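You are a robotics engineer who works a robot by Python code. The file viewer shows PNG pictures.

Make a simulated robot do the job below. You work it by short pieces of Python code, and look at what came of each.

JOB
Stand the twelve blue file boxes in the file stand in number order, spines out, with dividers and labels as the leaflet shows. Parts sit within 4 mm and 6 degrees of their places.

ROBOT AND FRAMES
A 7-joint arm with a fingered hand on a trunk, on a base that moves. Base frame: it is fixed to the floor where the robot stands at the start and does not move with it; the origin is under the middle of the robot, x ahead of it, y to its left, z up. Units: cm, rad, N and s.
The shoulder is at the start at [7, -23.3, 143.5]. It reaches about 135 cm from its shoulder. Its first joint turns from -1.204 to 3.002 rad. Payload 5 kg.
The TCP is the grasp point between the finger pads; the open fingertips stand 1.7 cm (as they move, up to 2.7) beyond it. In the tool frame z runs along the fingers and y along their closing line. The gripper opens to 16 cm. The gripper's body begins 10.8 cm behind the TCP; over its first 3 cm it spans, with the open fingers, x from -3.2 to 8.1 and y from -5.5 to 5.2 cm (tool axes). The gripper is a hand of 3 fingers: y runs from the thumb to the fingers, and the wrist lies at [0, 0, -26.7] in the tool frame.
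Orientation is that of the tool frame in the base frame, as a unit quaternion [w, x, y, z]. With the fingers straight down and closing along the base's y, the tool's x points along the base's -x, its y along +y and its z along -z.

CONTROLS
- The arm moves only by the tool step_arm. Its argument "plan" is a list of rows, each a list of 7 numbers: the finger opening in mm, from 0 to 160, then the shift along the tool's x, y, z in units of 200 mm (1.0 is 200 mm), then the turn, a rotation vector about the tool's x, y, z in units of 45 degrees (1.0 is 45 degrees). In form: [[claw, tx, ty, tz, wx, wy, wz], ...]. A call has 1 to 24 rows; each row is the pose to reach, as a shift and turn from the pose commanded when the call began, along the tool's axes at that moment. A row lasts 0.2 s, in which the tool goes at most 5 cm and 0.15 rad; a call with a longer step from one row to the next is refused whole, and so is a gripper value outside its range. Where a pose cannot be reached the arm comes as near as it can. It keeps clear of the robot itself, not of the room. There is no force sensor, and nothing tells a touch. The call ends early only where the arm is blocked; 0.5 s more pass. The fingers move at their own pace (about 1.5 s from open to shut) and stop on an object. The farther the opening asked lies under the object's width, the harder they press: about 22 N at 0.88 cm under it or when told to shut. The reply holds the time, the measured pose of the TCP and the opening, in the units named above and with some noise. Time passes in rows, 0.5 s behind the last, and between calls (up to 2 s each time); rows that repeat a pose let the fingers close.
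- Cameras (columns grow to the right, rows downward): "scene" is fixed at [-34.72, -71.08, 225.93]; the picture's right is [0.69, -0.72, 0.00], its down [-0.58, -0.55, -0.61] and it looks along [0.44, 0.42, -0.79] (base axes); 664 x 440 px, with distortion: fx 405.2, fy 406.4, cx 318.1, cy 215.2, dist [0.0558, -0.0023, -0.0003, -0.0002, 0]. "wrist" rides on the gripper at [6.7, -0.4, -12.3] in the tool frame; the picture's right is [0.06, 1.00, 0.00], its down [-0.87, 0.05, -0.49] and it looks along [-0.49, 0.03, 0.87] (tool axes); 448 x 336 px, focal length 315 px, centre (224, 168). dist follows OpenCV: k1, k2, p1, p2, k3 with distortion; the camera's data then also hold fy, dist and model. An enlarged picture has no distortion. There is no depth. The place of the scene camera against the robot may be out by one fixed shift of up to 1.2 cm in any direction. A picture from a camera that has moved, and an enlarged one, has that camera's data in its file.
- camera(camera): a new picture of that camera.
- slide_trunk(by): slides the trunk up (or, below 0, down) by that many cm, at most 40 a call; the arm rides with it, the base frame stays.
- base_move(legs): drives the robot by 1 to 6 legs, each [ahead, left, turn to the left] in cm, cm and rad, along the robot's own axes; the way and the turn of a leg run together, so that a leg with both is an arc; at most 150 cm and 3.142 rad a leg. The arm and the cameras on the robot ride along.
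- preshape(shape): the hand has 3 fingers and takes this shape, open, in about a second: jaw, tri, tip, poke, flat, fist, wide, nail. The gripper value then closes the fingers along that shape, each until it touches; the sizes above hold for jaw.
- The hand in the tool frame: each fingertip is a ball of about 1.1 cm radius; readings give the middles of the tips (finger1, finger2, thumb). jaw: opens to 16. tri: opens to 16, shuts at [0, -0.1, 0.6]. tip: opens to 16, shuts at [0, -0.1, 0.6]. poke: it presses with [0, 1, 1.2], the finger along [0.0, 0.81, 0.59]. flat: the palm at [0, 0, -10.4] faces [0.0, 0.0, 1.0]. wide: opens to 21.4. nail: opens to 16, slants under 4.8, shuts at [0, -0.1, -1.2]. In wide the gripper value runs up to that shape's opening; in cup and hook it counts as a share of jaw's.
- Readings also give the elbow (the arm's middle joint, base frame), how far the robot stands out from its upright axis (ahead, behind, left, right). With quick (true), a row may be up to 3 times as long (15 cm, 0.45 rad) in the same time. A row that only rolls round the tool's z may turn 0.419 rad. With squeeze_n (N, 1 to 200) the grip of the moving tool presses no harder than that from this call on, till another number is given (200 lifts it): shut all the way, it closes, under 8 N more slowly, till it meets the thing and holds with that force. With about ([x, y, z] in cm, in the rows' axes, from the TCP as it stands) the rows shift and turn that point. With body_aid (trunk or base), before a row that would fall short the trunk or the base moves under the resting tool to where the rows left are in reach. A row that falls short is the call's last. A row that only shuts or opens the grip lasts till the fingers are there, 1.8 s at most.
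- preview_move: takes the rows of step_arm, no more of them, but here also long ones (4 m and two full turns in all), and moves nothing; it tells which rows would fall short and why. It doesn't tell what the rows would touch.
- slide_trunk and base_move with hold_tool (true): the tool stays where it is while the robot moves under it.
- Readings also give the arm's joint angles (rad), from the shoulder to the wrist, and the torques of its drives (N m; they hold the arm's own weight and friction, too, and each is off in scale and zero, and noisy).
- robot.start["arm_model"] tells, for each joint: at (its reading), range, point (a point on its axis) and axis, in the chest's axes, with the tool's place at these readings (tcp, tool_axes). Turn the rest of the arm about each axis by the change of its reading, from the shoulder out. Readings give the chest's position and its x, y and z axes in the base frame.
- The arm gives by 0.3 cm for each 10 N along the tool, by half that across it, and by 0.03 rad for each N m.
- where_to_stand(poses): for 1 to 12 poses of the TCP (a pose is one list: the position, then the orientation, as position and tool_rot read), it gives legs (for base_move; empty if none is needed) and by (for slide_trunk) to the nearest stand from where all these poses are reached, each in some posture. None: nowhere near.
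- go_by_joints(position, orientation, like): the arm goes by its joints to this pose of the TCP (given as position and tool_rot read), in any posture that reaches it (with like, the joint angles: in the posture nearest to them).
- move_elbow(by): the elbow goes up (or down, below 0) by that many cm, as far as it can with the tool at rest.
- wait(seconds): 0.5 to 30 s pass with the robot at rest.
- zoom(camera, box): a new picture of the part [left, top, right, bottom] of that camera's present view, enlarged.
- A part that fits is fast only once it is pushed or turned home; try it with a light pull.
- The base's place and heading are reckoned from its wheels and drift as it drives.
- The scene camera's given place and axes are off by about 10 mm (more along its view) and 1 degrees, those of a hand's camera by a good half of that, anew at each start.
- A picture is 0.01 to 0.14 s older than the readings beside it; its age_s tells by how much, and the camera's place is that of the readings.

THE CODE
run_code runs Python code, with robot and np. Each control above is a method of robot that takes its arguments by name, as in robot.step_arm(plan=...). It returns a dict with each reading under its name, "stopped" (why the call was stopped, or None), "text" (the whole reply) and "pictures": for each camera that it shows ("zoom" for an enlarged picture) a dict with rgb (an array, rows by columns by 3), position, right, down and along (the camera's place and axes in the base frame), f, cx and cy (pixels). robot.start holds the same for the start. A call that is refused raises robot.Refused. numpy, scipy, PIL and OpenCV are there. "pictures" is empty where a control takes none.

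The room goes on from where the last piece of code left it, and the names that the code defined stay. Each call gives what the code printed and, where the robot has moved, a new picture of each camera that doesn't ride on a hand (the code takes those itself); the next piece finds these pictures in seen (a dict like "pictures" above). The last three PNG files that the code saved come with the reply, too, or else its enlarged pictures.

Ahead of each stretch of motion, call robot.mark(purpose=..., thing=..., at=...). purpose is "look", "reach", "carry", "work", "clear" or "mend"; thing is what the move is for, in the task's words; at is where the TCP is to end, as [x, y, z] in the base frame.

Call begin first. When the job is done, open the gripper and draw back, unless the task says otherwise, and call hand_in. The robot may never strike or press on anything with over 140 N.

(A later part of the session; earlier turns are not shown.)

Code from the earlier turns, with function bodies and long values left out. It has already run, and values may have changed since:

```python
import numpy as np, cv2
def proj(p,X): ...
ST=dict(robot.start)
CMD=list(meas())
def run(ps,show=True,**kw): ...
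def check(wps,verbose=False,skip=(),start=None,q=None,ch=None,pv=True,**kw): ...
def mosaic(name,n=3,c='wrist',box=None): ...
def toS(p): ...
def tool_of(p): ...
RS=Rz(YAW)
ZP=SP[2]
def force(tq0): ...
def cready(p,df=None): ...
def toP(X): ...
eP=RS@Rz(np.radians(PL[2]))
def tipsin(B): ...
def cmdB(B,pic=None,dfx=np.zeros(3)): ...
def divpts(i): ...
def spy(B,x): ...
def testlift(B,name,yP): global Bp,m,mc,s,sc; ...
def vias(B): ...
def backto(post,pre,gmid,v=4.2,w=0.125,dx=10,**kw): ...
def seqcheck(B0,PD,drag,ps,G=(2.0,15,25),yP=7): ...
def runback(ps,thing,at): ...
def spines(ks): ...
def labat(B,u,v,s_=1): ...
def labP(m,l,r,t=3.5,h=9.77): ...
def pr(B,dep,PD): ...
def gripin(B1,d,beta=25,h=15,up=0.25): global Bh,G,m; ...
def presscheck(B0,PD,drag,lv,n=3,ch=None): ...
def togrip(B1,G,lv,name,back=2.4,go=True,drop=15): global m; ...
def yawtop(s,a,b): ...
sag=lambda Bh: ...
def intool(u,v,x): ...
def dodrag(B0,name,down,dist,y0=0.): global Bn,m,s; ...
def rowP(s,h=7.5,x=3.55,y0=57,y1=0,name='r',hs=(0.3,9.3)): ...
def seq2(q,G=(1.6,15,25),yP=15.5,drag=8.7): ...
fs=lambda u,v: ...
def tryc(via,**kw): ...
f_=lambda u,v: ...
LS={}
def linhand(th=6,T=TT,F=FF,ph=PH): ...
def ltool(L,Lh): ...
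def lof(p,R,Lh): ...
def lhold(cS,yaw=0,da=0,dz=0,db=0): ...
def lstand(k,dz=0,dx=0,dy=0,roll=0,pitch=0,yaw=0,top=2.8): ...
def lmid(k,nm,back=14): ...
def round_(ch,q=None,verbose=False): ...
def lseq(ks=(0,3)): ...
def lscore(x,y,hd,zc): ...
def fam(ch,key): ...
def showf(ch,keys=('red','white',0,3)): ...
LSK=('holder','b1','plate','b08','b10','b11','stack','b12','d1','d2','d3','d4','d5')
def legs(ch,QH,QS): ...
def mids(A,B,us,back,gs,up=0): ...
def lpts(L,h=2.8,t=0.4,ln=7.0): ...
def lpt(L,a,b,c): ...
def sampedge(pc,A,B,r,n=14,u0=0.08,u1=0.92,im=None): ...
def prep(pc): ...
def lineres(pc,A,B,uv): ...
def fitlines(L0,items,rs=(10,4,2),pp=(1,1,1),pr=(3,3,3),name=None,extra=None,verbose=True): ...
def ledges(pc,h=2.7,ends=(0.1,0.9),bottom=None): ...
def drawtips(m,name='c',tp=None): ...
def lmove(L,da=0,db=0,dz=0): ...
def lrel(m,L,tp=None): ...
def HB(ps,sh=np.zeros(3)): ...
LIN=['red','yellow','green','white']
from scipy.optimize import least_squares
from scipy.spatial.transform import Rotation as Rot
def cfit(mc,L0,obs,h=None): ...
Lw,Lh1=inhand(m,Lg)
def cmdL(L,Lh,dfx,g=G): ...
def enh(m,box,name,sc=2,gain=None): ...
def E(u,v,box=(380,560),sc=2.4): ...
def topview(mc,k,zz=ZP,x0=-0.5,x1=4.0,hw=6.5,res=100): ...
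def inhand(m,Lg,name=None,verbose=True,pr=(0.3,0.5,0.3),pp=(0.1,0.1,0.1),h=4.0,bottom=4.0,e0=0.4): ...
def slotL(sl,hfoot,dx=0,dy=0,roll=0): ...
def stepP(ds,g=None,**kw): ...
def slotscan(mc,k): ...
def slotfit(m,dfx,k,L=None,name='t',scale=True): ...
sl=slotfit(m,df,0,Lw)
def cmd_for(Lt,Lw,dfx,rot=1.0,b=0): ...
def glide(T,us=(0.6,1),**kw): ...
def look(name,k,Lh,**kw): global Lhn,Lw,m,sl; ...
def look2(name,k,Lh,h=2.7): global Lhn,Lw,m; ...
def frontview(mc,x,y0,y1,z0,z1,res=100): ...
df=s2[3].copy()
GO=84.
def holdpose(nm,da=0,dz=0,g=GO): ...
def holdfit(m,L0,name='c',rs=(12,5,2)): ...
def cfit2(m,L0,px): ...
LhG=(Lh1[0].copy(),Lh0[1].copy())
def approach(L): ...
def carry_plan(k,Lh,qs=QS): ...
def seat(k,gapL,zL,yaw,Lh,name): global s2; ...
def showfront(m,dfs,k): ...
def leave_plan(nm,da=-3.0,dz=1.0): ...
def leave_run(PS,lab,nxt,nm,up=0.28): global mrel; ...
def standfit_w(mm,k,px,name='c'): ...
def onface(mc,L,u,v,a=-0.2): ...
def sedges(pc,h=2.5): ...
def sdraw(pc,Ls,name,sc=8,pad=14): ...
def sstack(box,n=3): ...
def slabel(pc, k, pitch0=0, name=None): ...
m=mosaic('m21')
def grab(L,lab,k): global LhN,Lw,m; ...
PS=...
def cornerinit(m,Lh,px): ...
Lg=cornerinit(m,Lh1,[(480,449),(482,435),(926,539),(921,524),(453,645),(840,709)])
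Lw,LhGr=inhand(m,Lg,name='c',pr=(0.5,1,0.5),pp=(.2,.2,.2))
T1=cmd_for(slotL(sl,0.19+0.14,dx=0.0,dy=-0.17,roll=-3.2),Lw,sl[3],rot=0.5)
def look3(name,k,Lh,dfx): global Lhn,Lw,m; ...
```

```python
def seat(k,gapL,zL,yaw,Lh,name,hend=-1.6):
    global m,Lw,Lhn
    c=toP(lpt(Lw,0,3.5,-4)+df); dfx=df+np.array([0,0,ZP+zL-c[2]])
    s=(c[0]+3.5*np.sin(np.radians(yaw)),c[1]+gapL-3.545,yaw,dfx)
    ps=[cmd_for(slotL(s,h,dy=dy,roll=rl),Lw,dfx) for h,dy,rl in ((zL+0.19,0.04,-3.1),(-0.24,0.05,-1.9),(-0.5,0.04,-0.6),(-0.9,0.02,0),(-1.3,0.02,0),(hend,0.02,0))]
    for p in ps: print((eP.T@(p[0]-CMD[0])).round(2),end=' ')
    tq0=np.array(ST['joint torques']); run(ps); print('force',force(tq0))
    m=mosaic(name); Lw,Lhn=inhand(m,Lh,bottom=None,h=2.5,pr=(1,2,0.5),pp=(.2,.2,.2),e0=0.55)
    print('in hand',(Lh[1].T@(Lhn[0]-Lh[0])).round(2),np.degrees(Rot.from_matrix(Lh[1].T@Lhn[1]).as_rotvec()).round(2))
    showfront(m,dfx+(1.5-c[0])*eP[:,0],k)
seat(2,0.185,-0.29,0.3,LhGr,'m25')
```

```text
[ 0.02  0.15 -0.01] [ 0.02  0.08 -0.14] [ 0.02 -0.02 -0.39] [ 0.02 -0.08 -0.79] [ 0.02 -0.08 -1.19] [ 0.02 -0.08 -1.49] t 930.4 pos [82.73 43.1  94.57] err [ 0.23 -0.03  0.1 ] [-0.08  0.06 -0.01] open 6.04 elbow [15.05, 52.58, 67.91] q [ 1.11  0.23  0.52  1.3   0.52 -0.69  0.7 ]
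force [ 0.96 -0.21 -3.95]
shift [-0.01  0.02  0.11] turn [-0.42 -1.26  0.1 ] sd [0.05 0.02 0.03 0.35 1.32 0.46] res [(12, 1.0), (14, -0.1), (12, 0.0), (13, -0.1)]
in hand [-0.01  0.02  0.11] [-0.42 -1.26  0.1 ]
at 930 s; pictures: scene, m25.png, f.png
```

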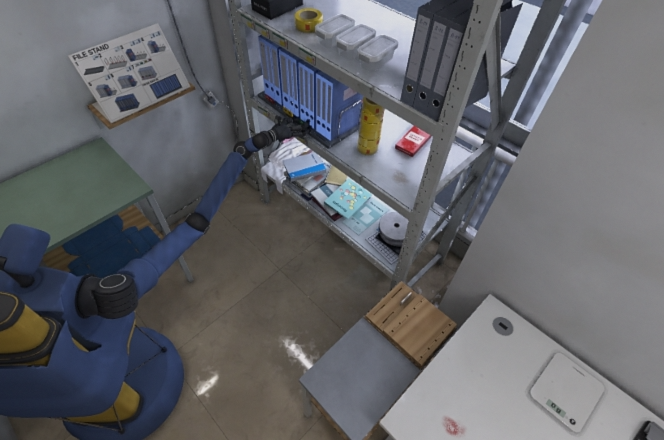

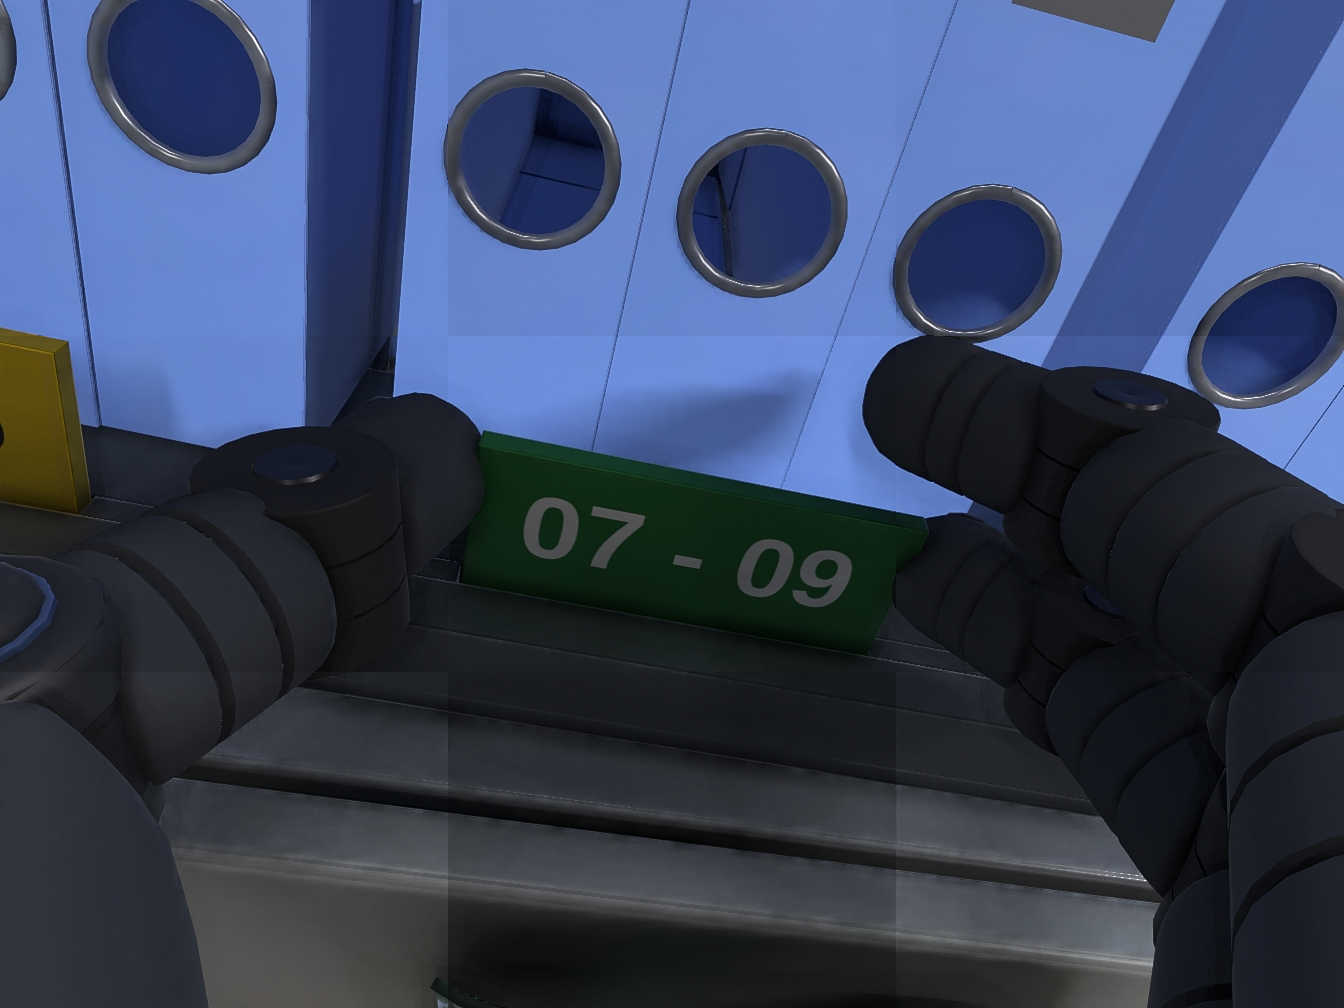

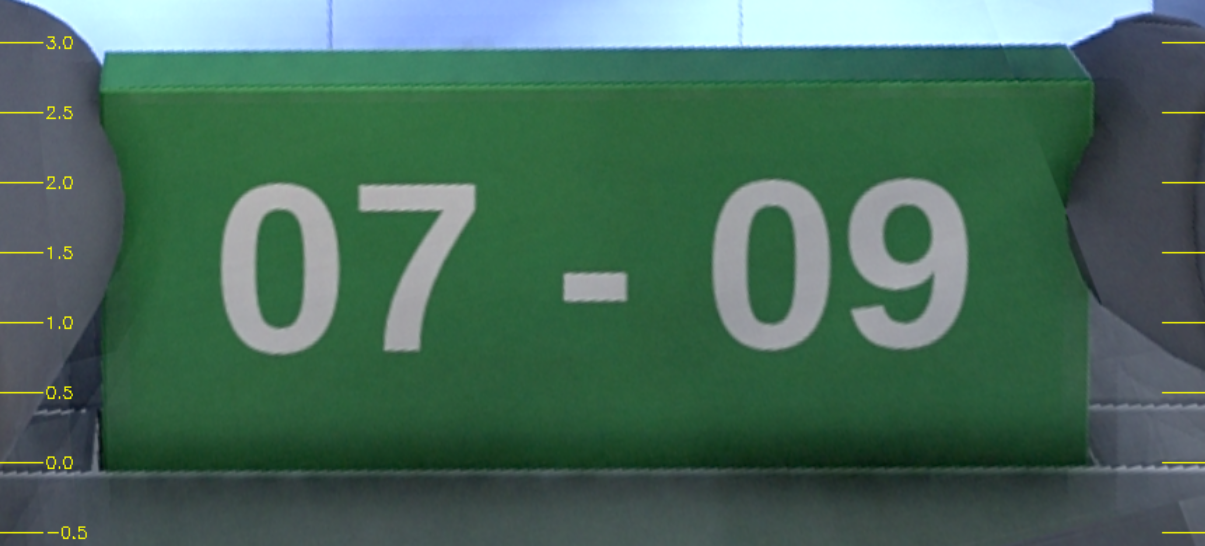

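```python
dC=RS@np.array([-0.25,0.0,-0.15]); dH=RS@np.array([0.24,0.12,0.12])
W,PS=leave_plan('white',-2.5,0.9)
print(HB(PS[-10:])); print(HB([holdpose('white')]))
_=check(W+[holdpose('white')],skip=LSK,v=4.2,blend=2.5)
```

```text
cost 2.4 margin 0.30 self 12.6 clr 5.8 err 0.0 qend [1.06 0.87 1.45 0.55 0.77 0.67 0.79]
  via [-10.  -8.  99.] az -9 dn -8 y_z 0.22
  via [-14. -38.  81.] az -48 dn -20 y_z 0.11
rows 29 min self 12.7 margin 0.51 err 0.000 clr 10 stool 14 qend [1.06 0.87 1.46 0.55 0.77 0.67 0.79]
every row is in reach
[-0.92 20.64 95.57] 84.0
[-5.42 20.76 97.27] 84.0
[-10.31  -7.51  98.95] 84.0
[-13.53 -37.68  81.04] 84.0
[-19.69 -58.63  66.98] 84.0
[-19.69 -67.13  61.88] 84.0
{'h_top': (1.5, 9, 18), 'h_back': (4.4, 9, 16), 'h_white': (1.9, 9, 16), 'stool': (3.8, 9, 18), 'postR': (7.7, 3, 18)}
1.5
{'h_top': (0.6, 0, 18), 'h_back': (1.8, 0, 16), 'h_white': (0.7, 0, 16), 'stool': (2.9, 0, 18), 'postR': (9.9, 0, 20)}
0.6
rows 29 min self 12.7 margin 0.40 err 0.000 clr 7 stool 14 qend [1.06 0.94 1.51 0.43 0.74 0.73 0.79]
every row is in reach
at 930 s; pictures: scene
```

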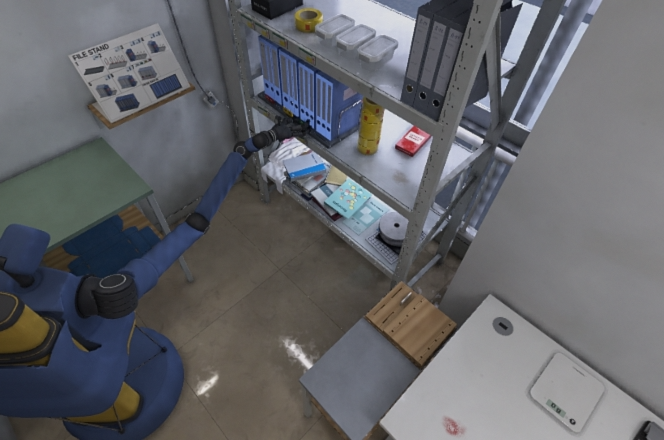

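```python
def leave_run(PS,lab,nxt,at,up=0.2,fw=0.05,purpose='reach',g=GO):
    p0,R0=CMD[0].copy(),CMD[1].copy(); d=np.array([0,0,up])+fw*eP[:,0]
    robot.mark(purpose='clear',thing='label '+lab,at=[float(v) for v in PS[2][0]])
    run([(p0+d*0.8,R0,70.),(p0+d,R0,GO),(p0+d+np.array([0,0,0.05]),R0,GO)],show=False)
    global mrel; mrel=mosaic('rel')
    robot.mark(purpose=purpose,thing='label '+nxt,at=[float(v) for v in at])
    PS=[(p+np.array([0,0,(up if i<2 else 0)*(1-0.5*i)]),R,(GO if g else gg)) for i,(p,R,gg) in enumerate(PS)]
    return run(PS)
r=leave_run(PS,'07-09','10-12',holdpose('white')[0])
m=mosaic('m26')
sp=cready(sstack([256,84,336,144],4))
x0=slabel(sp,0,-5); x1=slabel(sp,1,0); x2=slabel(sp,2,0,'d2')
```

```text
t 939.3 pos [ 54.11 -42.56  62.16] err [ 0.34 -0.16  0.28] [-0.23  0.02  0.26] open 8.42 elbow [20.04, 17.67, 72.29] q [1.06 0.83 1.42 0.63 0.76 0.62 0.76]
red dx 0.03 dy 0.01 proud 2.72 pitch -5.7 roll 0.4 rms 0.22 n 47
yellow dx -0.02 dy -0.13 proud 2.82 pitch 0.5 roll 0.5 rms 0.23 n 47
green dx 0.05 dy 0.04 proud 2.77 pitch 0.4 roll 0.1 rms 0.42 n 47
at 939 s; pictures: scene, rel.png, m26.png, d2.png
```

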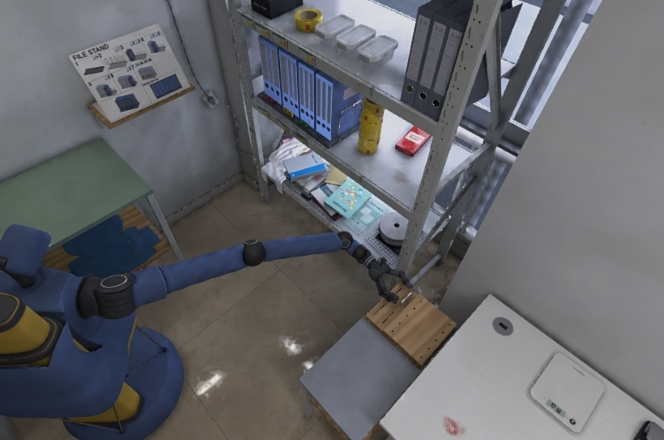

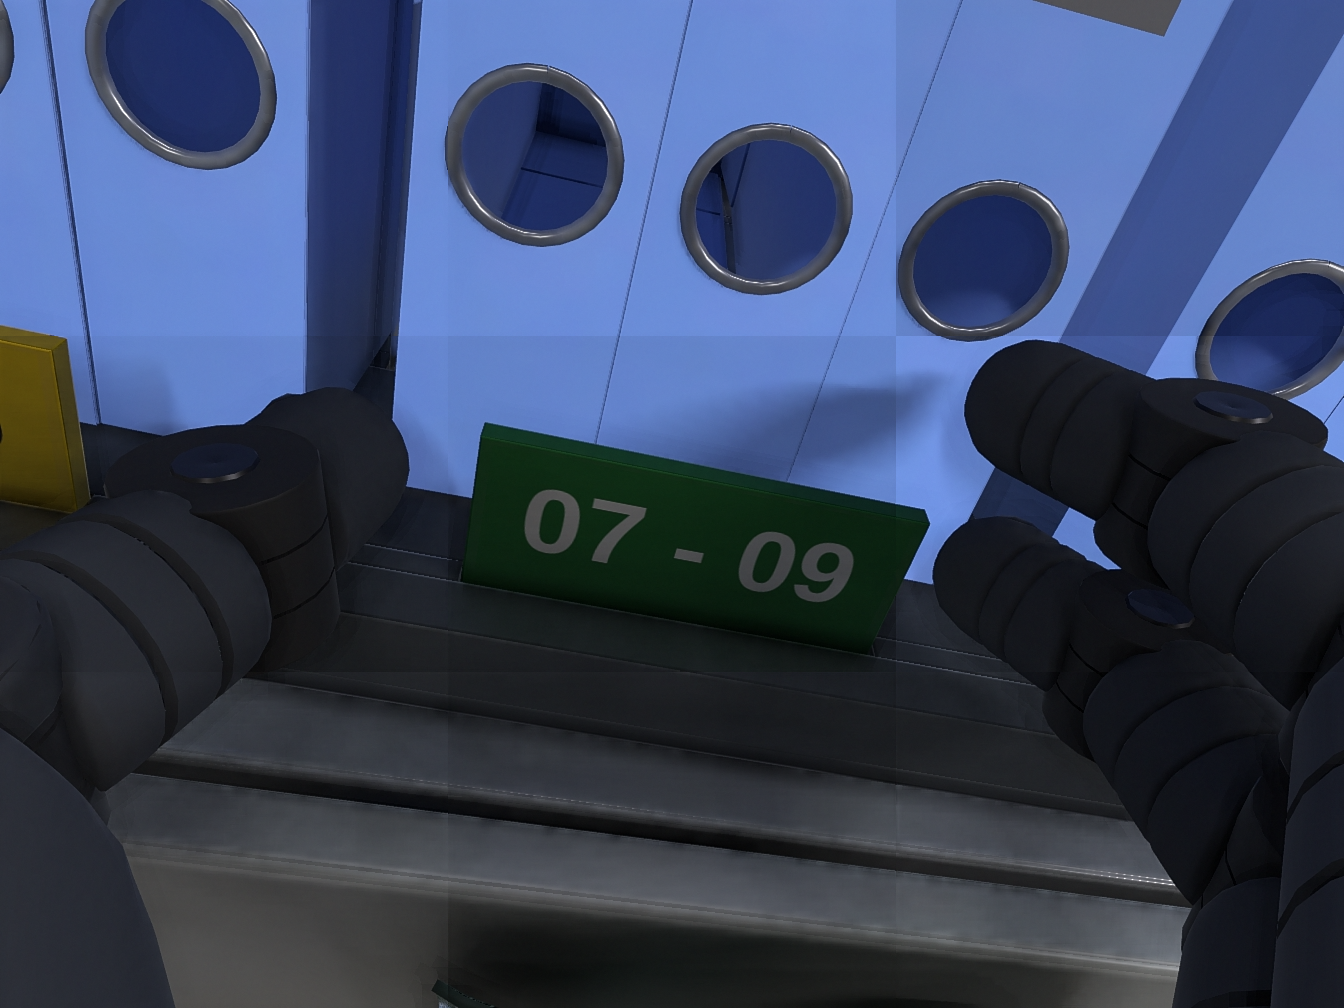

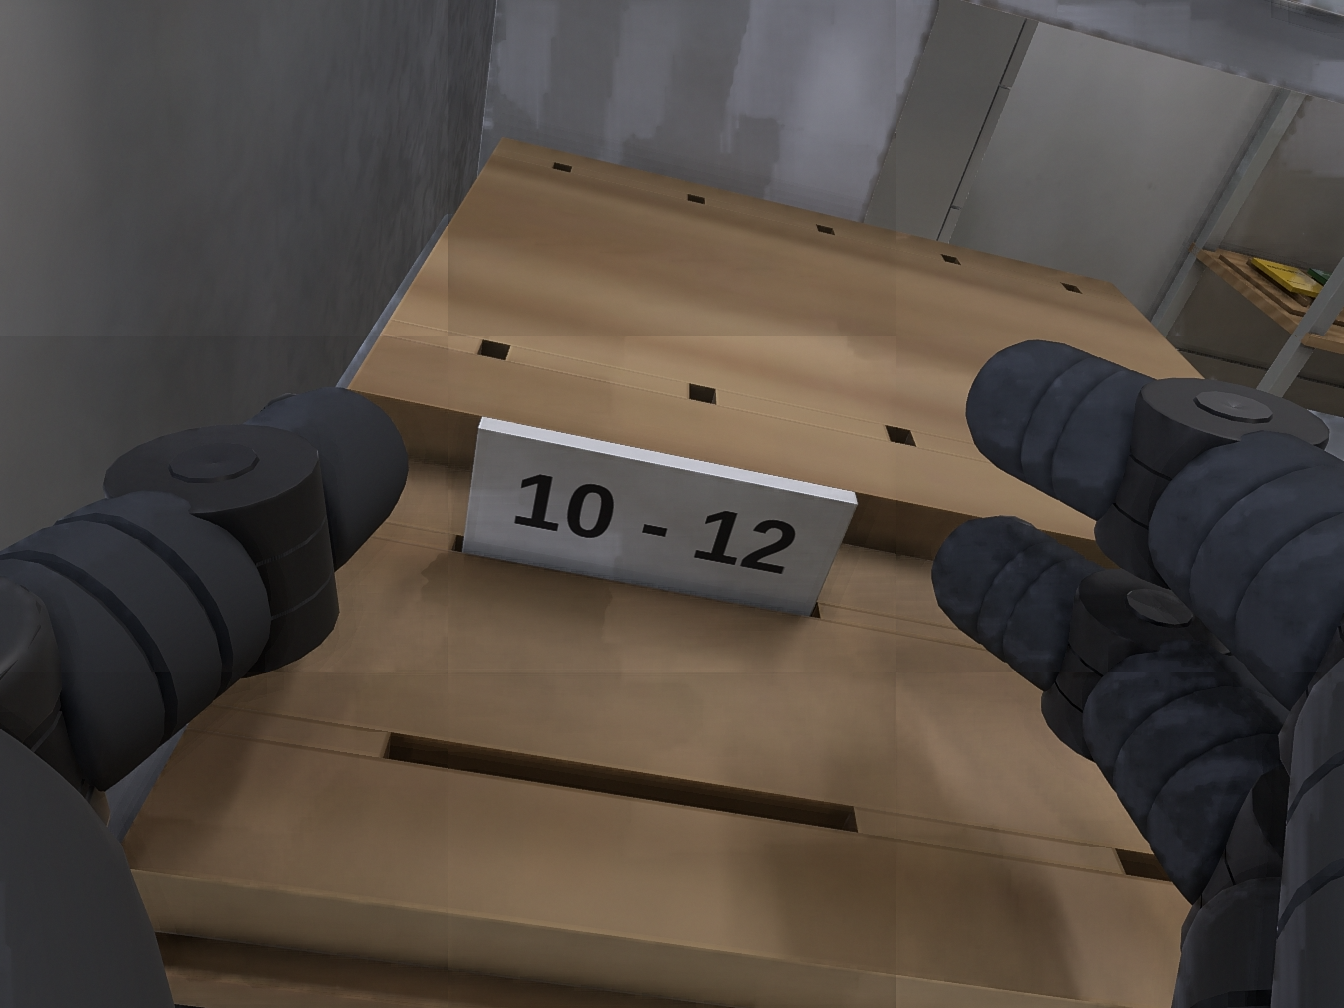

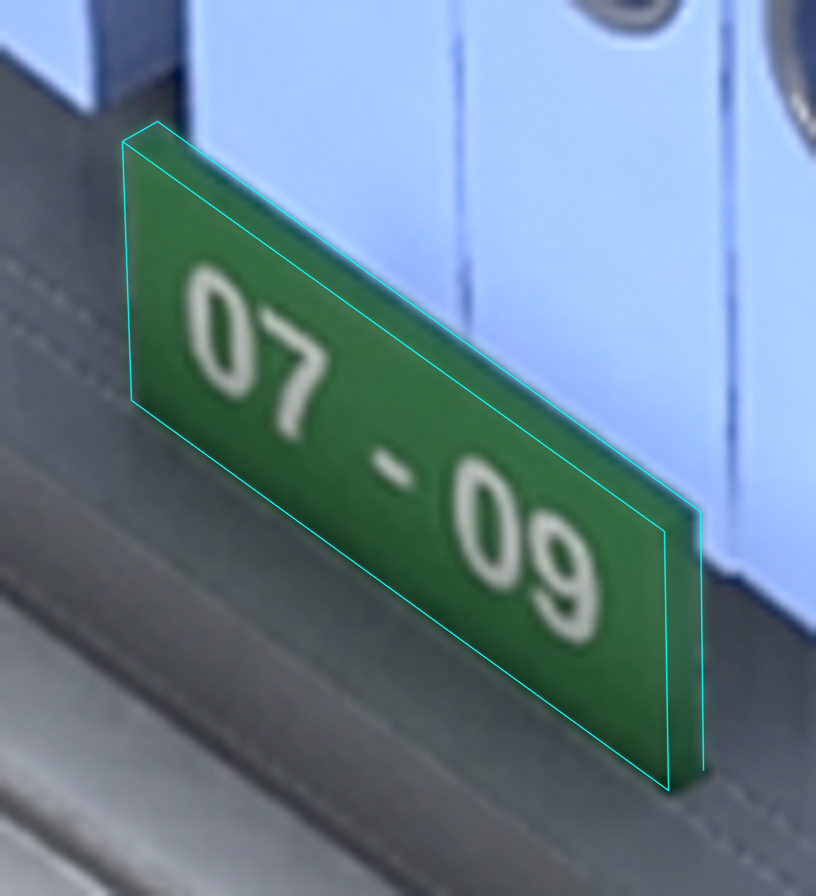

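```python
L=lhold(LS['white']); L0=(L[0]+dH,L[1])
L1=cfit2(m,L0,[(479,428),(857,505),(462,551),(810,615)])
Lwh=holdfit(m,L1,rs=(6,3,2),name=None); print(toS(Lwh[0])-LS['white']); lrel(m,Lwh); print()
assert np.linalg.norm(toS(Lwh[0])-LS['white'])<1.0
r=approach(lmove(Lwh,da=-0.15,dz=-0.05))
m=mosaic('m27')
Lwh=holdfit(m,Lwh,name='c',rs=(12,5,2)); lrel(m,Lwh)
pT,RT=tool_of(m); print('\nto go',(Lwh[1].T@(ltool(Lwh,LhG)[0]-pT)).round(2))
```

```text
corner fit [-0.03 -0.    0.03] [ 0.4 -0.6 -0.2 -0.4  0.  -0.  -0.3  1.1]
shift [-0.08  0.02  0.05] turn [-0.11  0.06  0.08] sd [0.03 0.01 0.02 0.21 0.33 0.33] res [(14, 0.1), (14, -0.2), (14, -0.1), (13, 0.1), (14, 0.0)]
[0.23 0.2  0.2 ]
   upper [-2.07 -4.79  3.47]   lower [-2.36 -5.42  0.55]   thumb [-2.4   5.41  0.3 ]

move [ 2.22  0.25 -1.29] [ 0.35  0.22 -0.14]
t 940.4 pos [ 54.39 -44.78  60.83] err [ 0.56 -0.14  0.24] [-0.33  0.23 -0.23] open 8.42 elbow [18.88, 13.17, 74.28] q [1.07 0.92 1.49 0.48 0.74 0.72 0.77]
shift [ 0.11  0.06 -0.05] turn [-0.03  0.11 -0.03] sd [0.03 0.01 0.02 0.2  0.3  0.31] res [(14, 0.1), (14, -0.1), (14, -0.0), (13, 0.0), (14, 0.1)]
   upper [ 0.14 -4.4   2.06]   lower [-0.17 -5.04 -0.85]   thumb [-0.09  5.78 -1.18]

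to go [ 0.12 -0.14  0.2 ]
at 940 s; pictures: scene, m27.png, c.png
```

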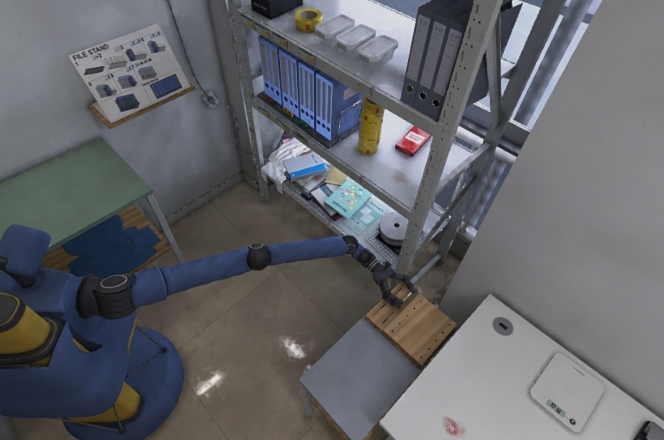

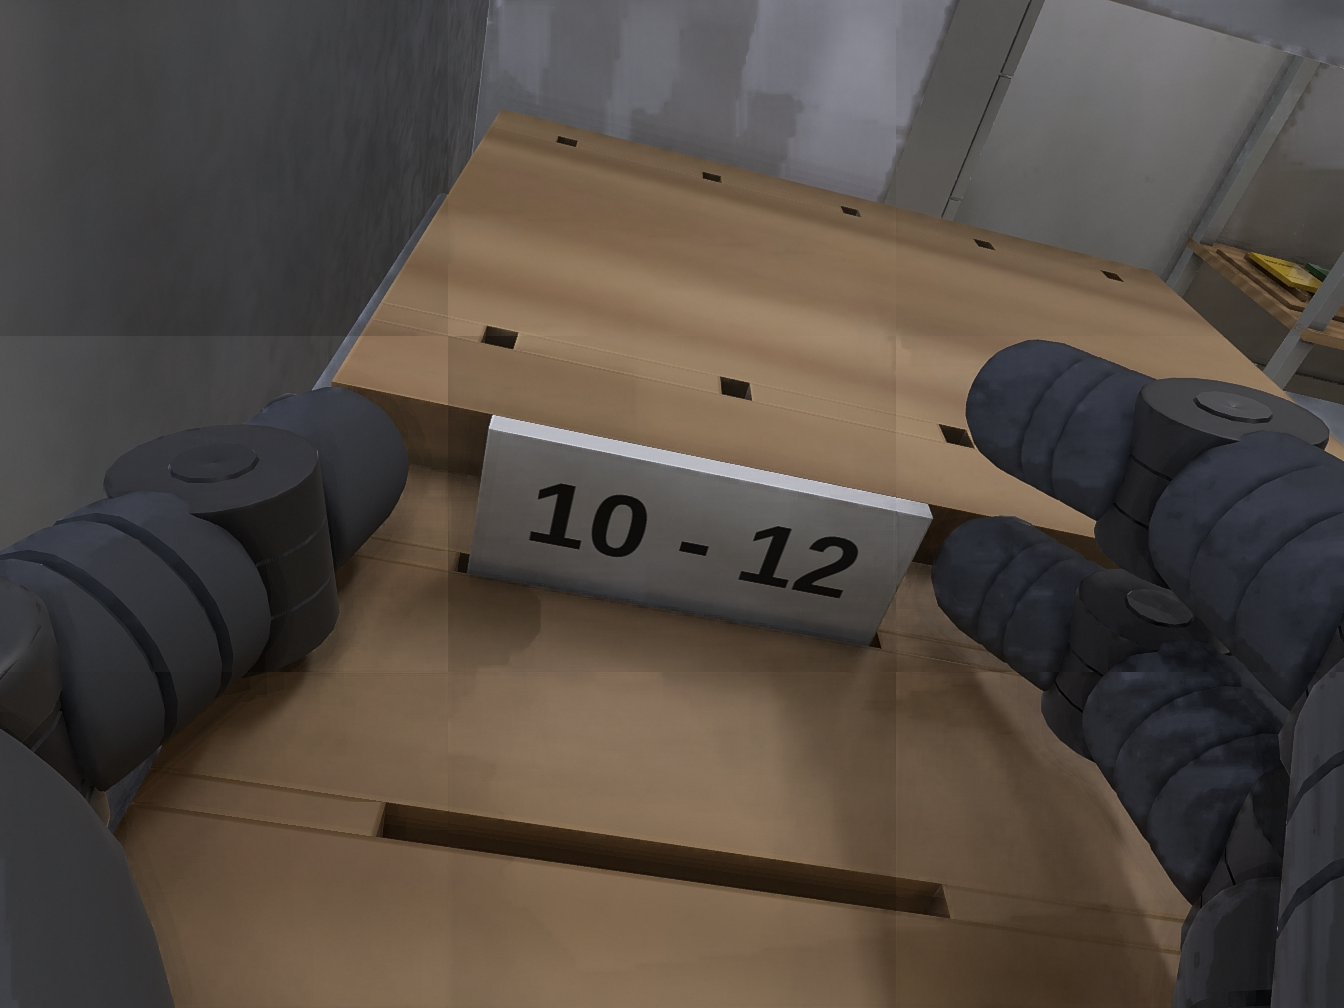

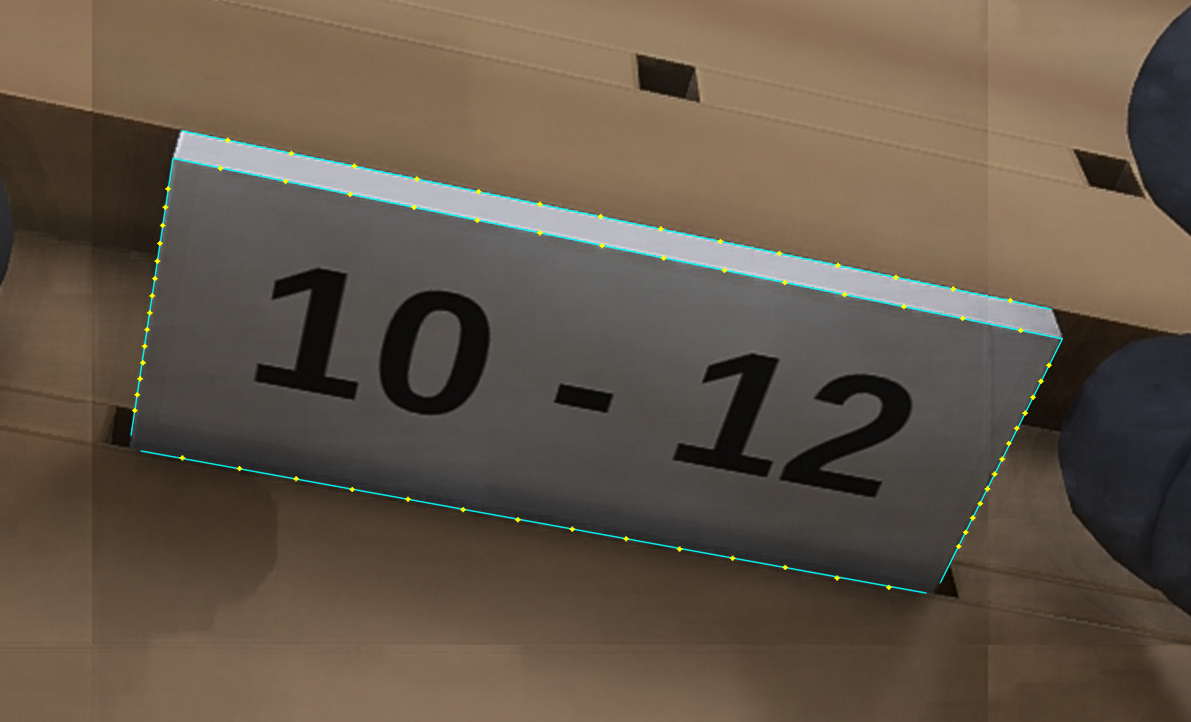

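```python
if grab(lmove(Lwh,da=-0.04),'10-12',3):
    LIN.remove('white'); LhW=LhN
    W,PS=carry_plan(3,LhW)
    print(np.array([toP(p[0]) for p in PS[-10:]]).round(1)); print(HB(PS[:10]))
```

```text
t 942.5 pos [ 54.06 -44.97  61.03] err [ 0.38 -0.26  0.24] [-0.27  0.27 -0.17] open 5.9 elbow [19.12, 13.5, 74.53] q [1.07 0.91 1.48 0.5  0.74 0.7  0.77]
tips [[1.45, 3.35, 0.55], [-1.5, 4.6, 0.73], [0.03, -3.96, 0.5]] sep 8.70
shift [-0.04 -0.07  0.01] turn [ 0.11 -1.76  0.06] sd [0.05 0.02 0.03 0.33 1.15 0.46] res [(14, 0.2), (14, -0.2), (12, -0.1), (13, 0.0)]
   upper [ 0.34 -2.61  1.94]   lower [-0.04 -4.36 -0.77]   thumb [ 0.06  4.34 -0.79]

off [-0.04 -0.07  0.01]
t 944.9 pos [ 53.97 -44.82  66.02] err [ 0.29 -0.11  0.23] [-0.27  0.27 -0.17] open 6.03 elbow [20.12, 15.65, 75.2] q [1.11 0.88 1.4  0.6  0.76 0.63 0.72]
shift [-0.02 -0.02 -0.03] turn [ 0.14 -0.17  0.02] sd [0.03 0.02 0.02 0.27 0.29 0.35] res [(14, 0.3), (14, -0.8), (13, -0.1), (13, 0.0), (14, 0.1)]
[-0.01  0.39  0.46] [ 0.14 -0.17  0.02]
   upper [ 0.27 -2.91  2.03]   lower [-0.03 -4.3  -0.75]   thumb [ 0.06  4.44 -0.78]

cost 2.0 margin 0.42 self 14.4 clr 6.0 err 0.3 qend [ 1.05  0.37  0.53  1.38  0.43 -0.84  0.74]
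  via [-14. -41.  83.] az -40 dn -13 y_z 0.14
  via [-10. -18.  95.] az -12 dn -3 y_z 0.25
rows 25 min self 14.3 margin 0.55 err 0.000 clr 11 postR 14 qend [ 1.06  0.35  0.56  1.38  0.43 -0.83  0.7 ]
every row is in reach
[-19.6  -66.43  68.31] [-17.7  -67.11  68.31]
[-13.82 -40.7   82.82] [-12.63 -41.23  82.82]
[ -9.85 -18.4   94.8 ] [ -9.28 -18.83  94.8 ]
[ -4.8    8.59 100.03] [ -4.97   8.29 100.03]
[ 0.8   8.44 97.53] [ 0.63  8.29 97.53]
[[ -9.1 -17.9  94.9]
 [ -8.5 -14.   95.7]
 [ -7.9  -9.9  96.5]
 [ -7.2  -5.9  97.3]
 [ -6.6  -1.9  98.1]
 [ -5.9   2.2  98.8]
 [ -5.2   6.1  99.6]
 [ -3.1   8.2  99.1]
 [ -0.3   8.3  97.9]
 [  0.6   8.3  97.5]]
{'h_top': (6.2, 0, 18), 'h_back': (5.9, 0, 8), 'stool': (8.4, 0, 32), 'postR': (8.1, 5, 18)}
5.9
at 945 s; pictures: scene, mg.png, ml.png, c.png
```

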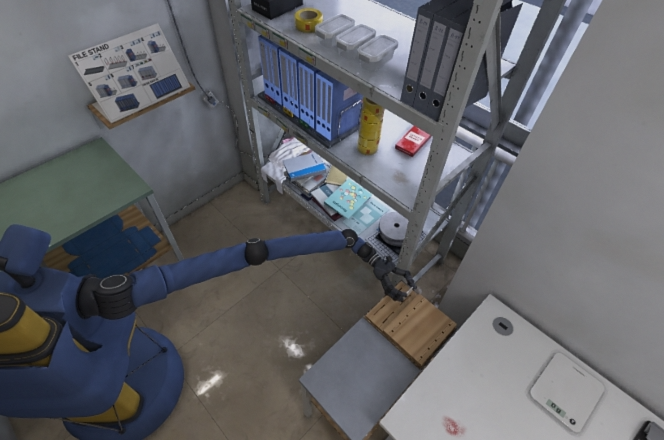

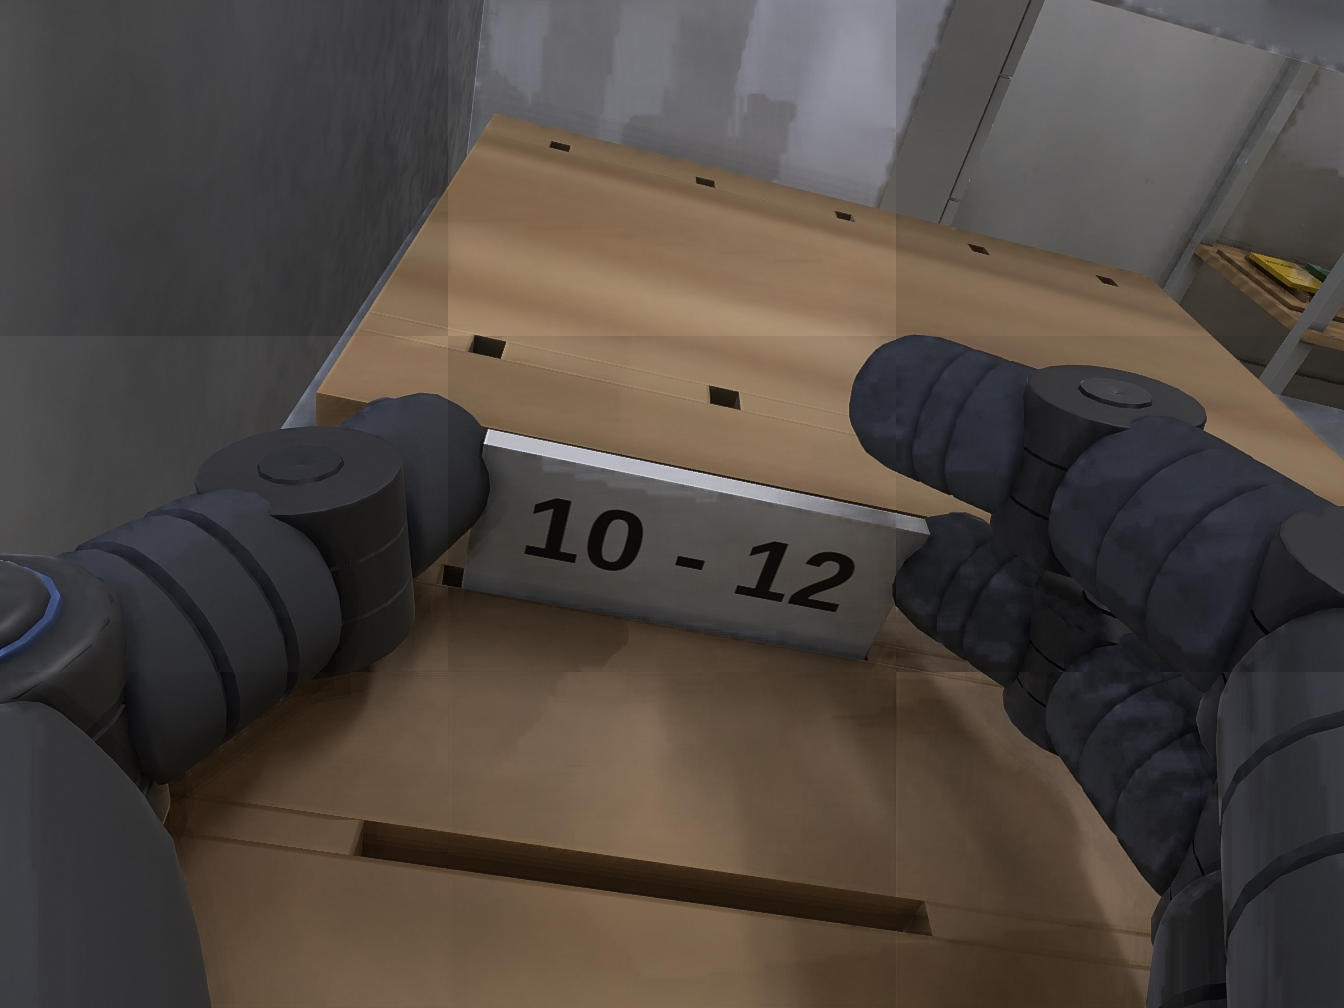

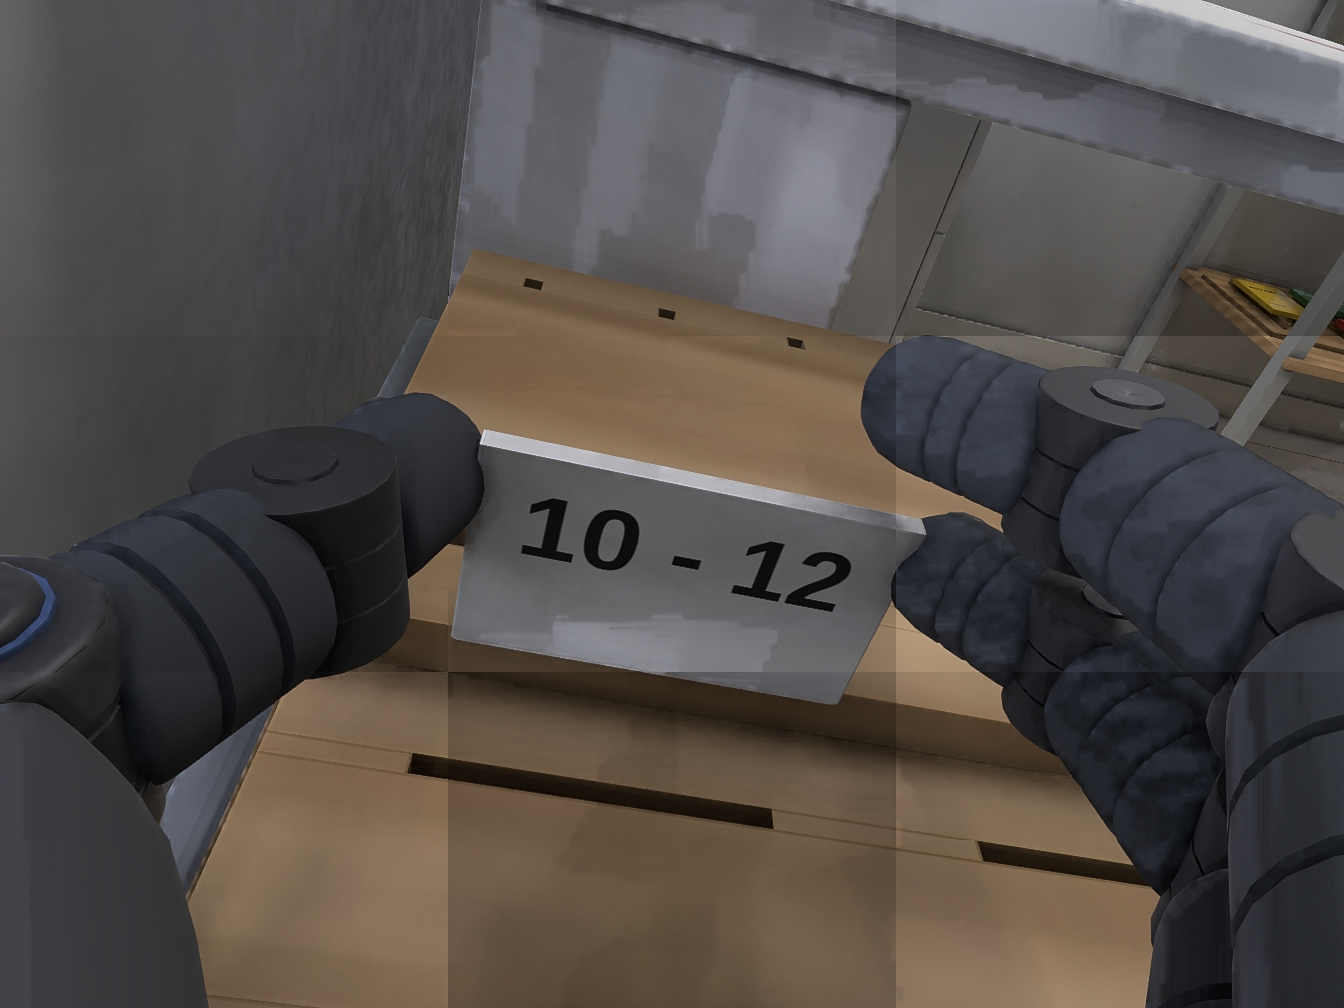

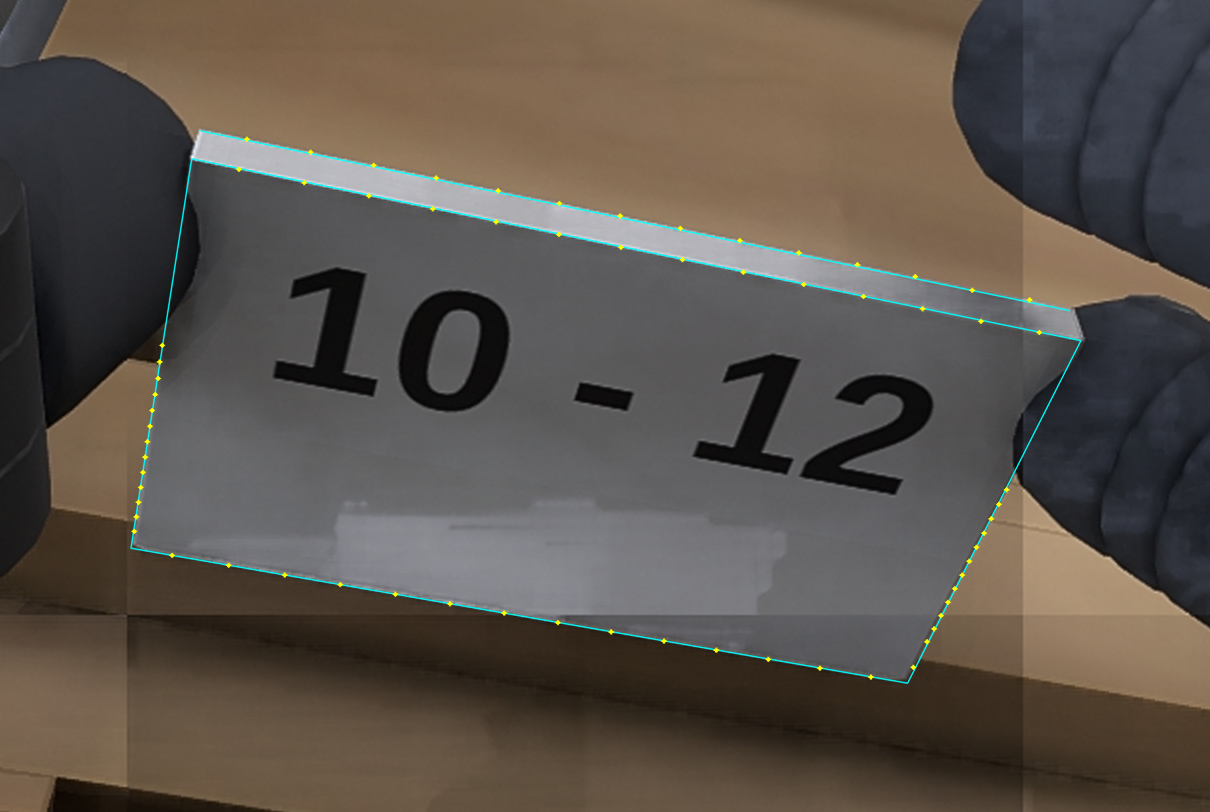

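```python
r=run(PS)
look('m28',3,LhW)
```

```text
t 951.6 pos [80.99 31.03 97.56] err [ 0.31 -0.09  0.03] [-0.16  0.12  0.27] open 6.01 elbow [17.47, 45.41, 66.53] q [ 1.06  0.35  0.55  1.4   0.43 -0.85  0.7 ]
shift [ 0.03  0.01 -0.01] turn [-0.12  0.22  0.1 ] sd [0.03 0.01 0.02 0.2  0.3  0.24] res [(13, 0.6), (10, -0.6), (13, -0.1), (13, 0.2), (14, 0.3)]
in hand [ 0.03  0.01 -0.01] [-0.12  0.22  0.1 ]
len0 7.09 dz -0.02  slot L [11.6   1.25  1.76] R [2.55 1.28 1.8 ] len 7.08  centre 1.521 7.570 yaw 0.22
foot-slot: L [-0.42 -0.44  1.33] R [-0.38 -0.42  1.73] rpy [-3.28  0.45  0.31]
at 952 s; pictures: scene, m28.png, t.png
```

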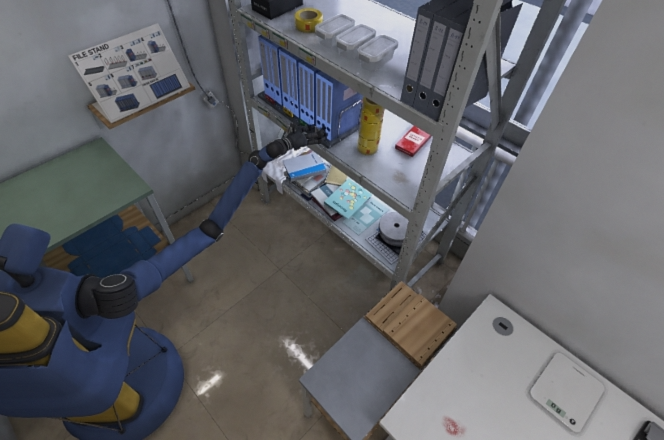

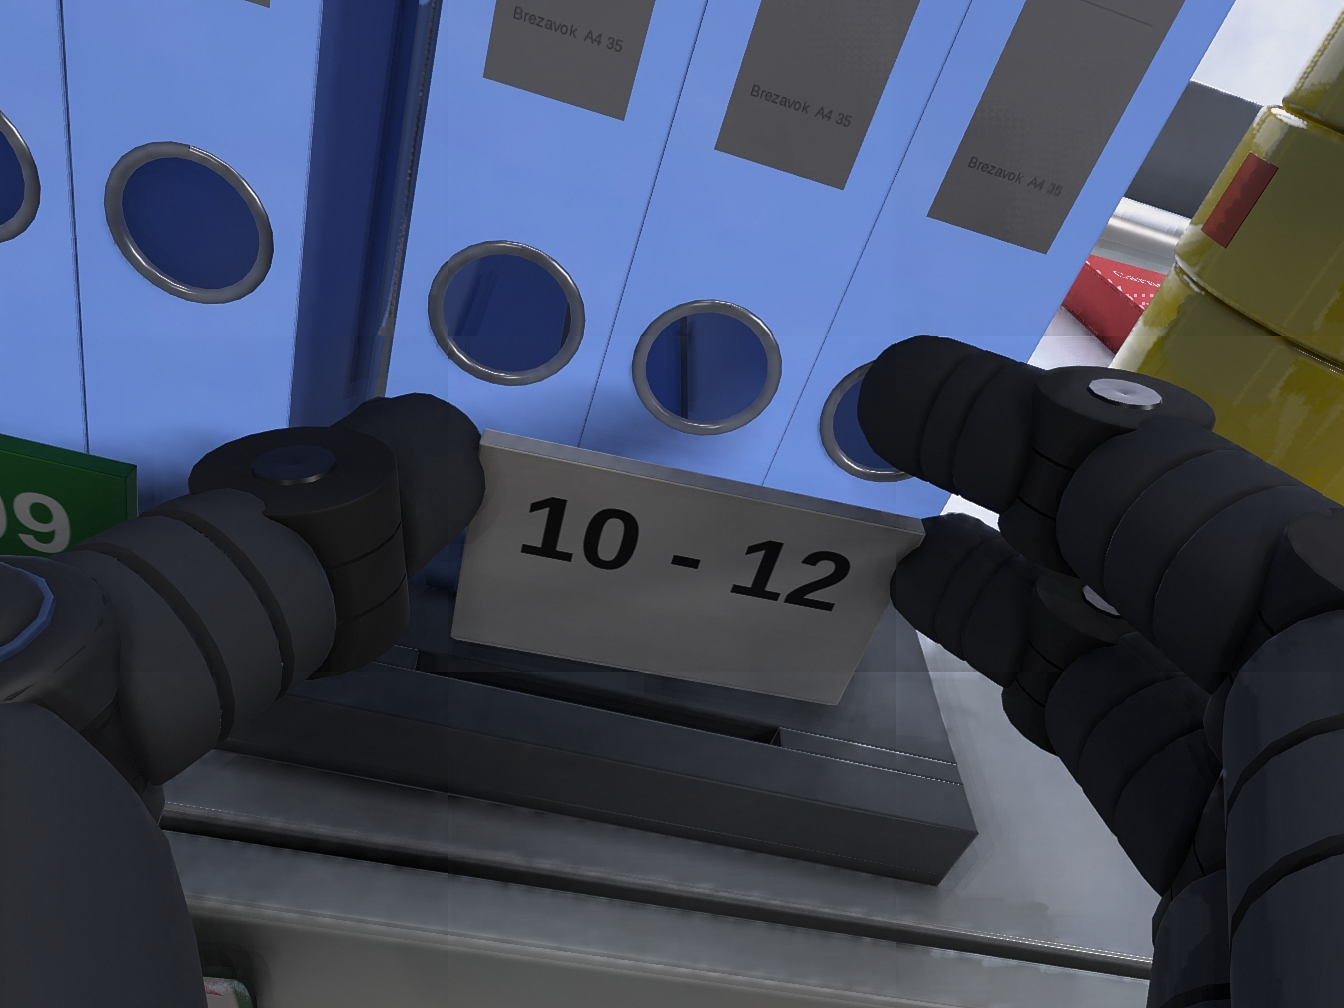

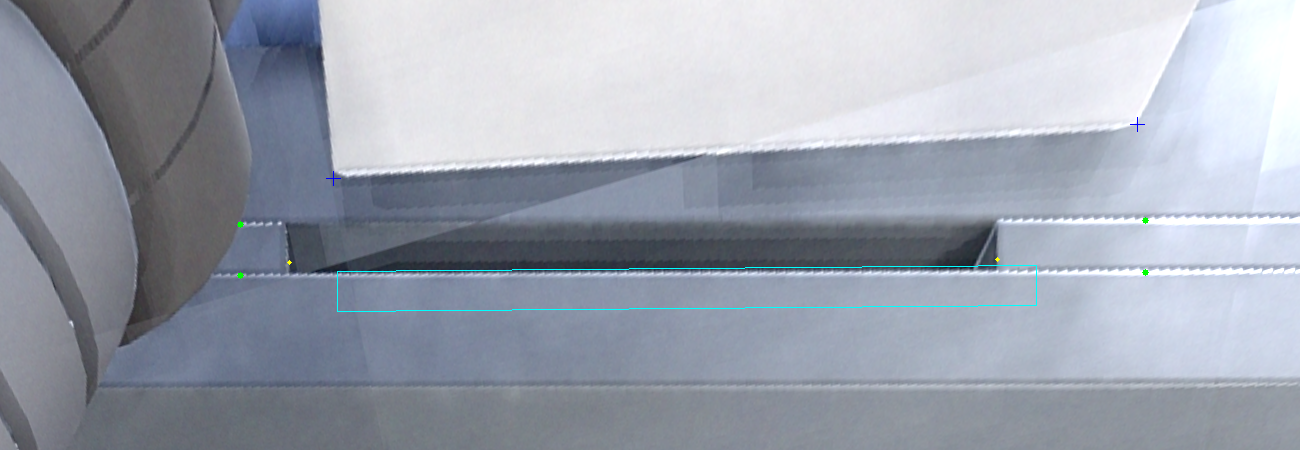

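```python
T1=cmd_for(slotL(sl,0.19+0.16,dx=0.0,dy=-0.17,roll=-3.2),Lw,sl[3],rot=0.5)
print(eP.T@(T1[0]-CMD[0]))
r=glide(T1,us=(0.45,0.85,1))
look('m29',3,LhW)
```

```text
[ 0.39  0.26 -1.18]
t 952.7 pos [81.35 31.14 96.39] err [ 0.26 -0.19  0.05] [-0.19  0.32  0.1 ] open 6.07 elbow [17.15, 45.46, 65.94] q [ 1.05  0.35  0.56  1.39  0.42 -0.83  0.7 ]
shift [ 0.03  0.01 -0.01] turn [-0.05  0.29  0.08] sd [0.03 0.01 0.02 0.19 0.3  0.24] res [(11, 1.0), (11, -0.4), (14, -0.1), (14, 0.1), (14, 0.4)]
in hand [ 0.03  0.01 -0.01] [-0.05  0.29  0.08]
len0 7.14 dz -0.10  slot L [11.6   1.53  2.04] R [2.55 1.59 2.1 ] len 7.08  centre 1.812 7.540 yaw 0.38
foot-slot: L [-0.   -0.17  0.14] R [ 0.03 -0.16  0.53] rpy [-3.18  0.41  0.27]
at 953 s; pictures: scene, m29.png, t.png
```

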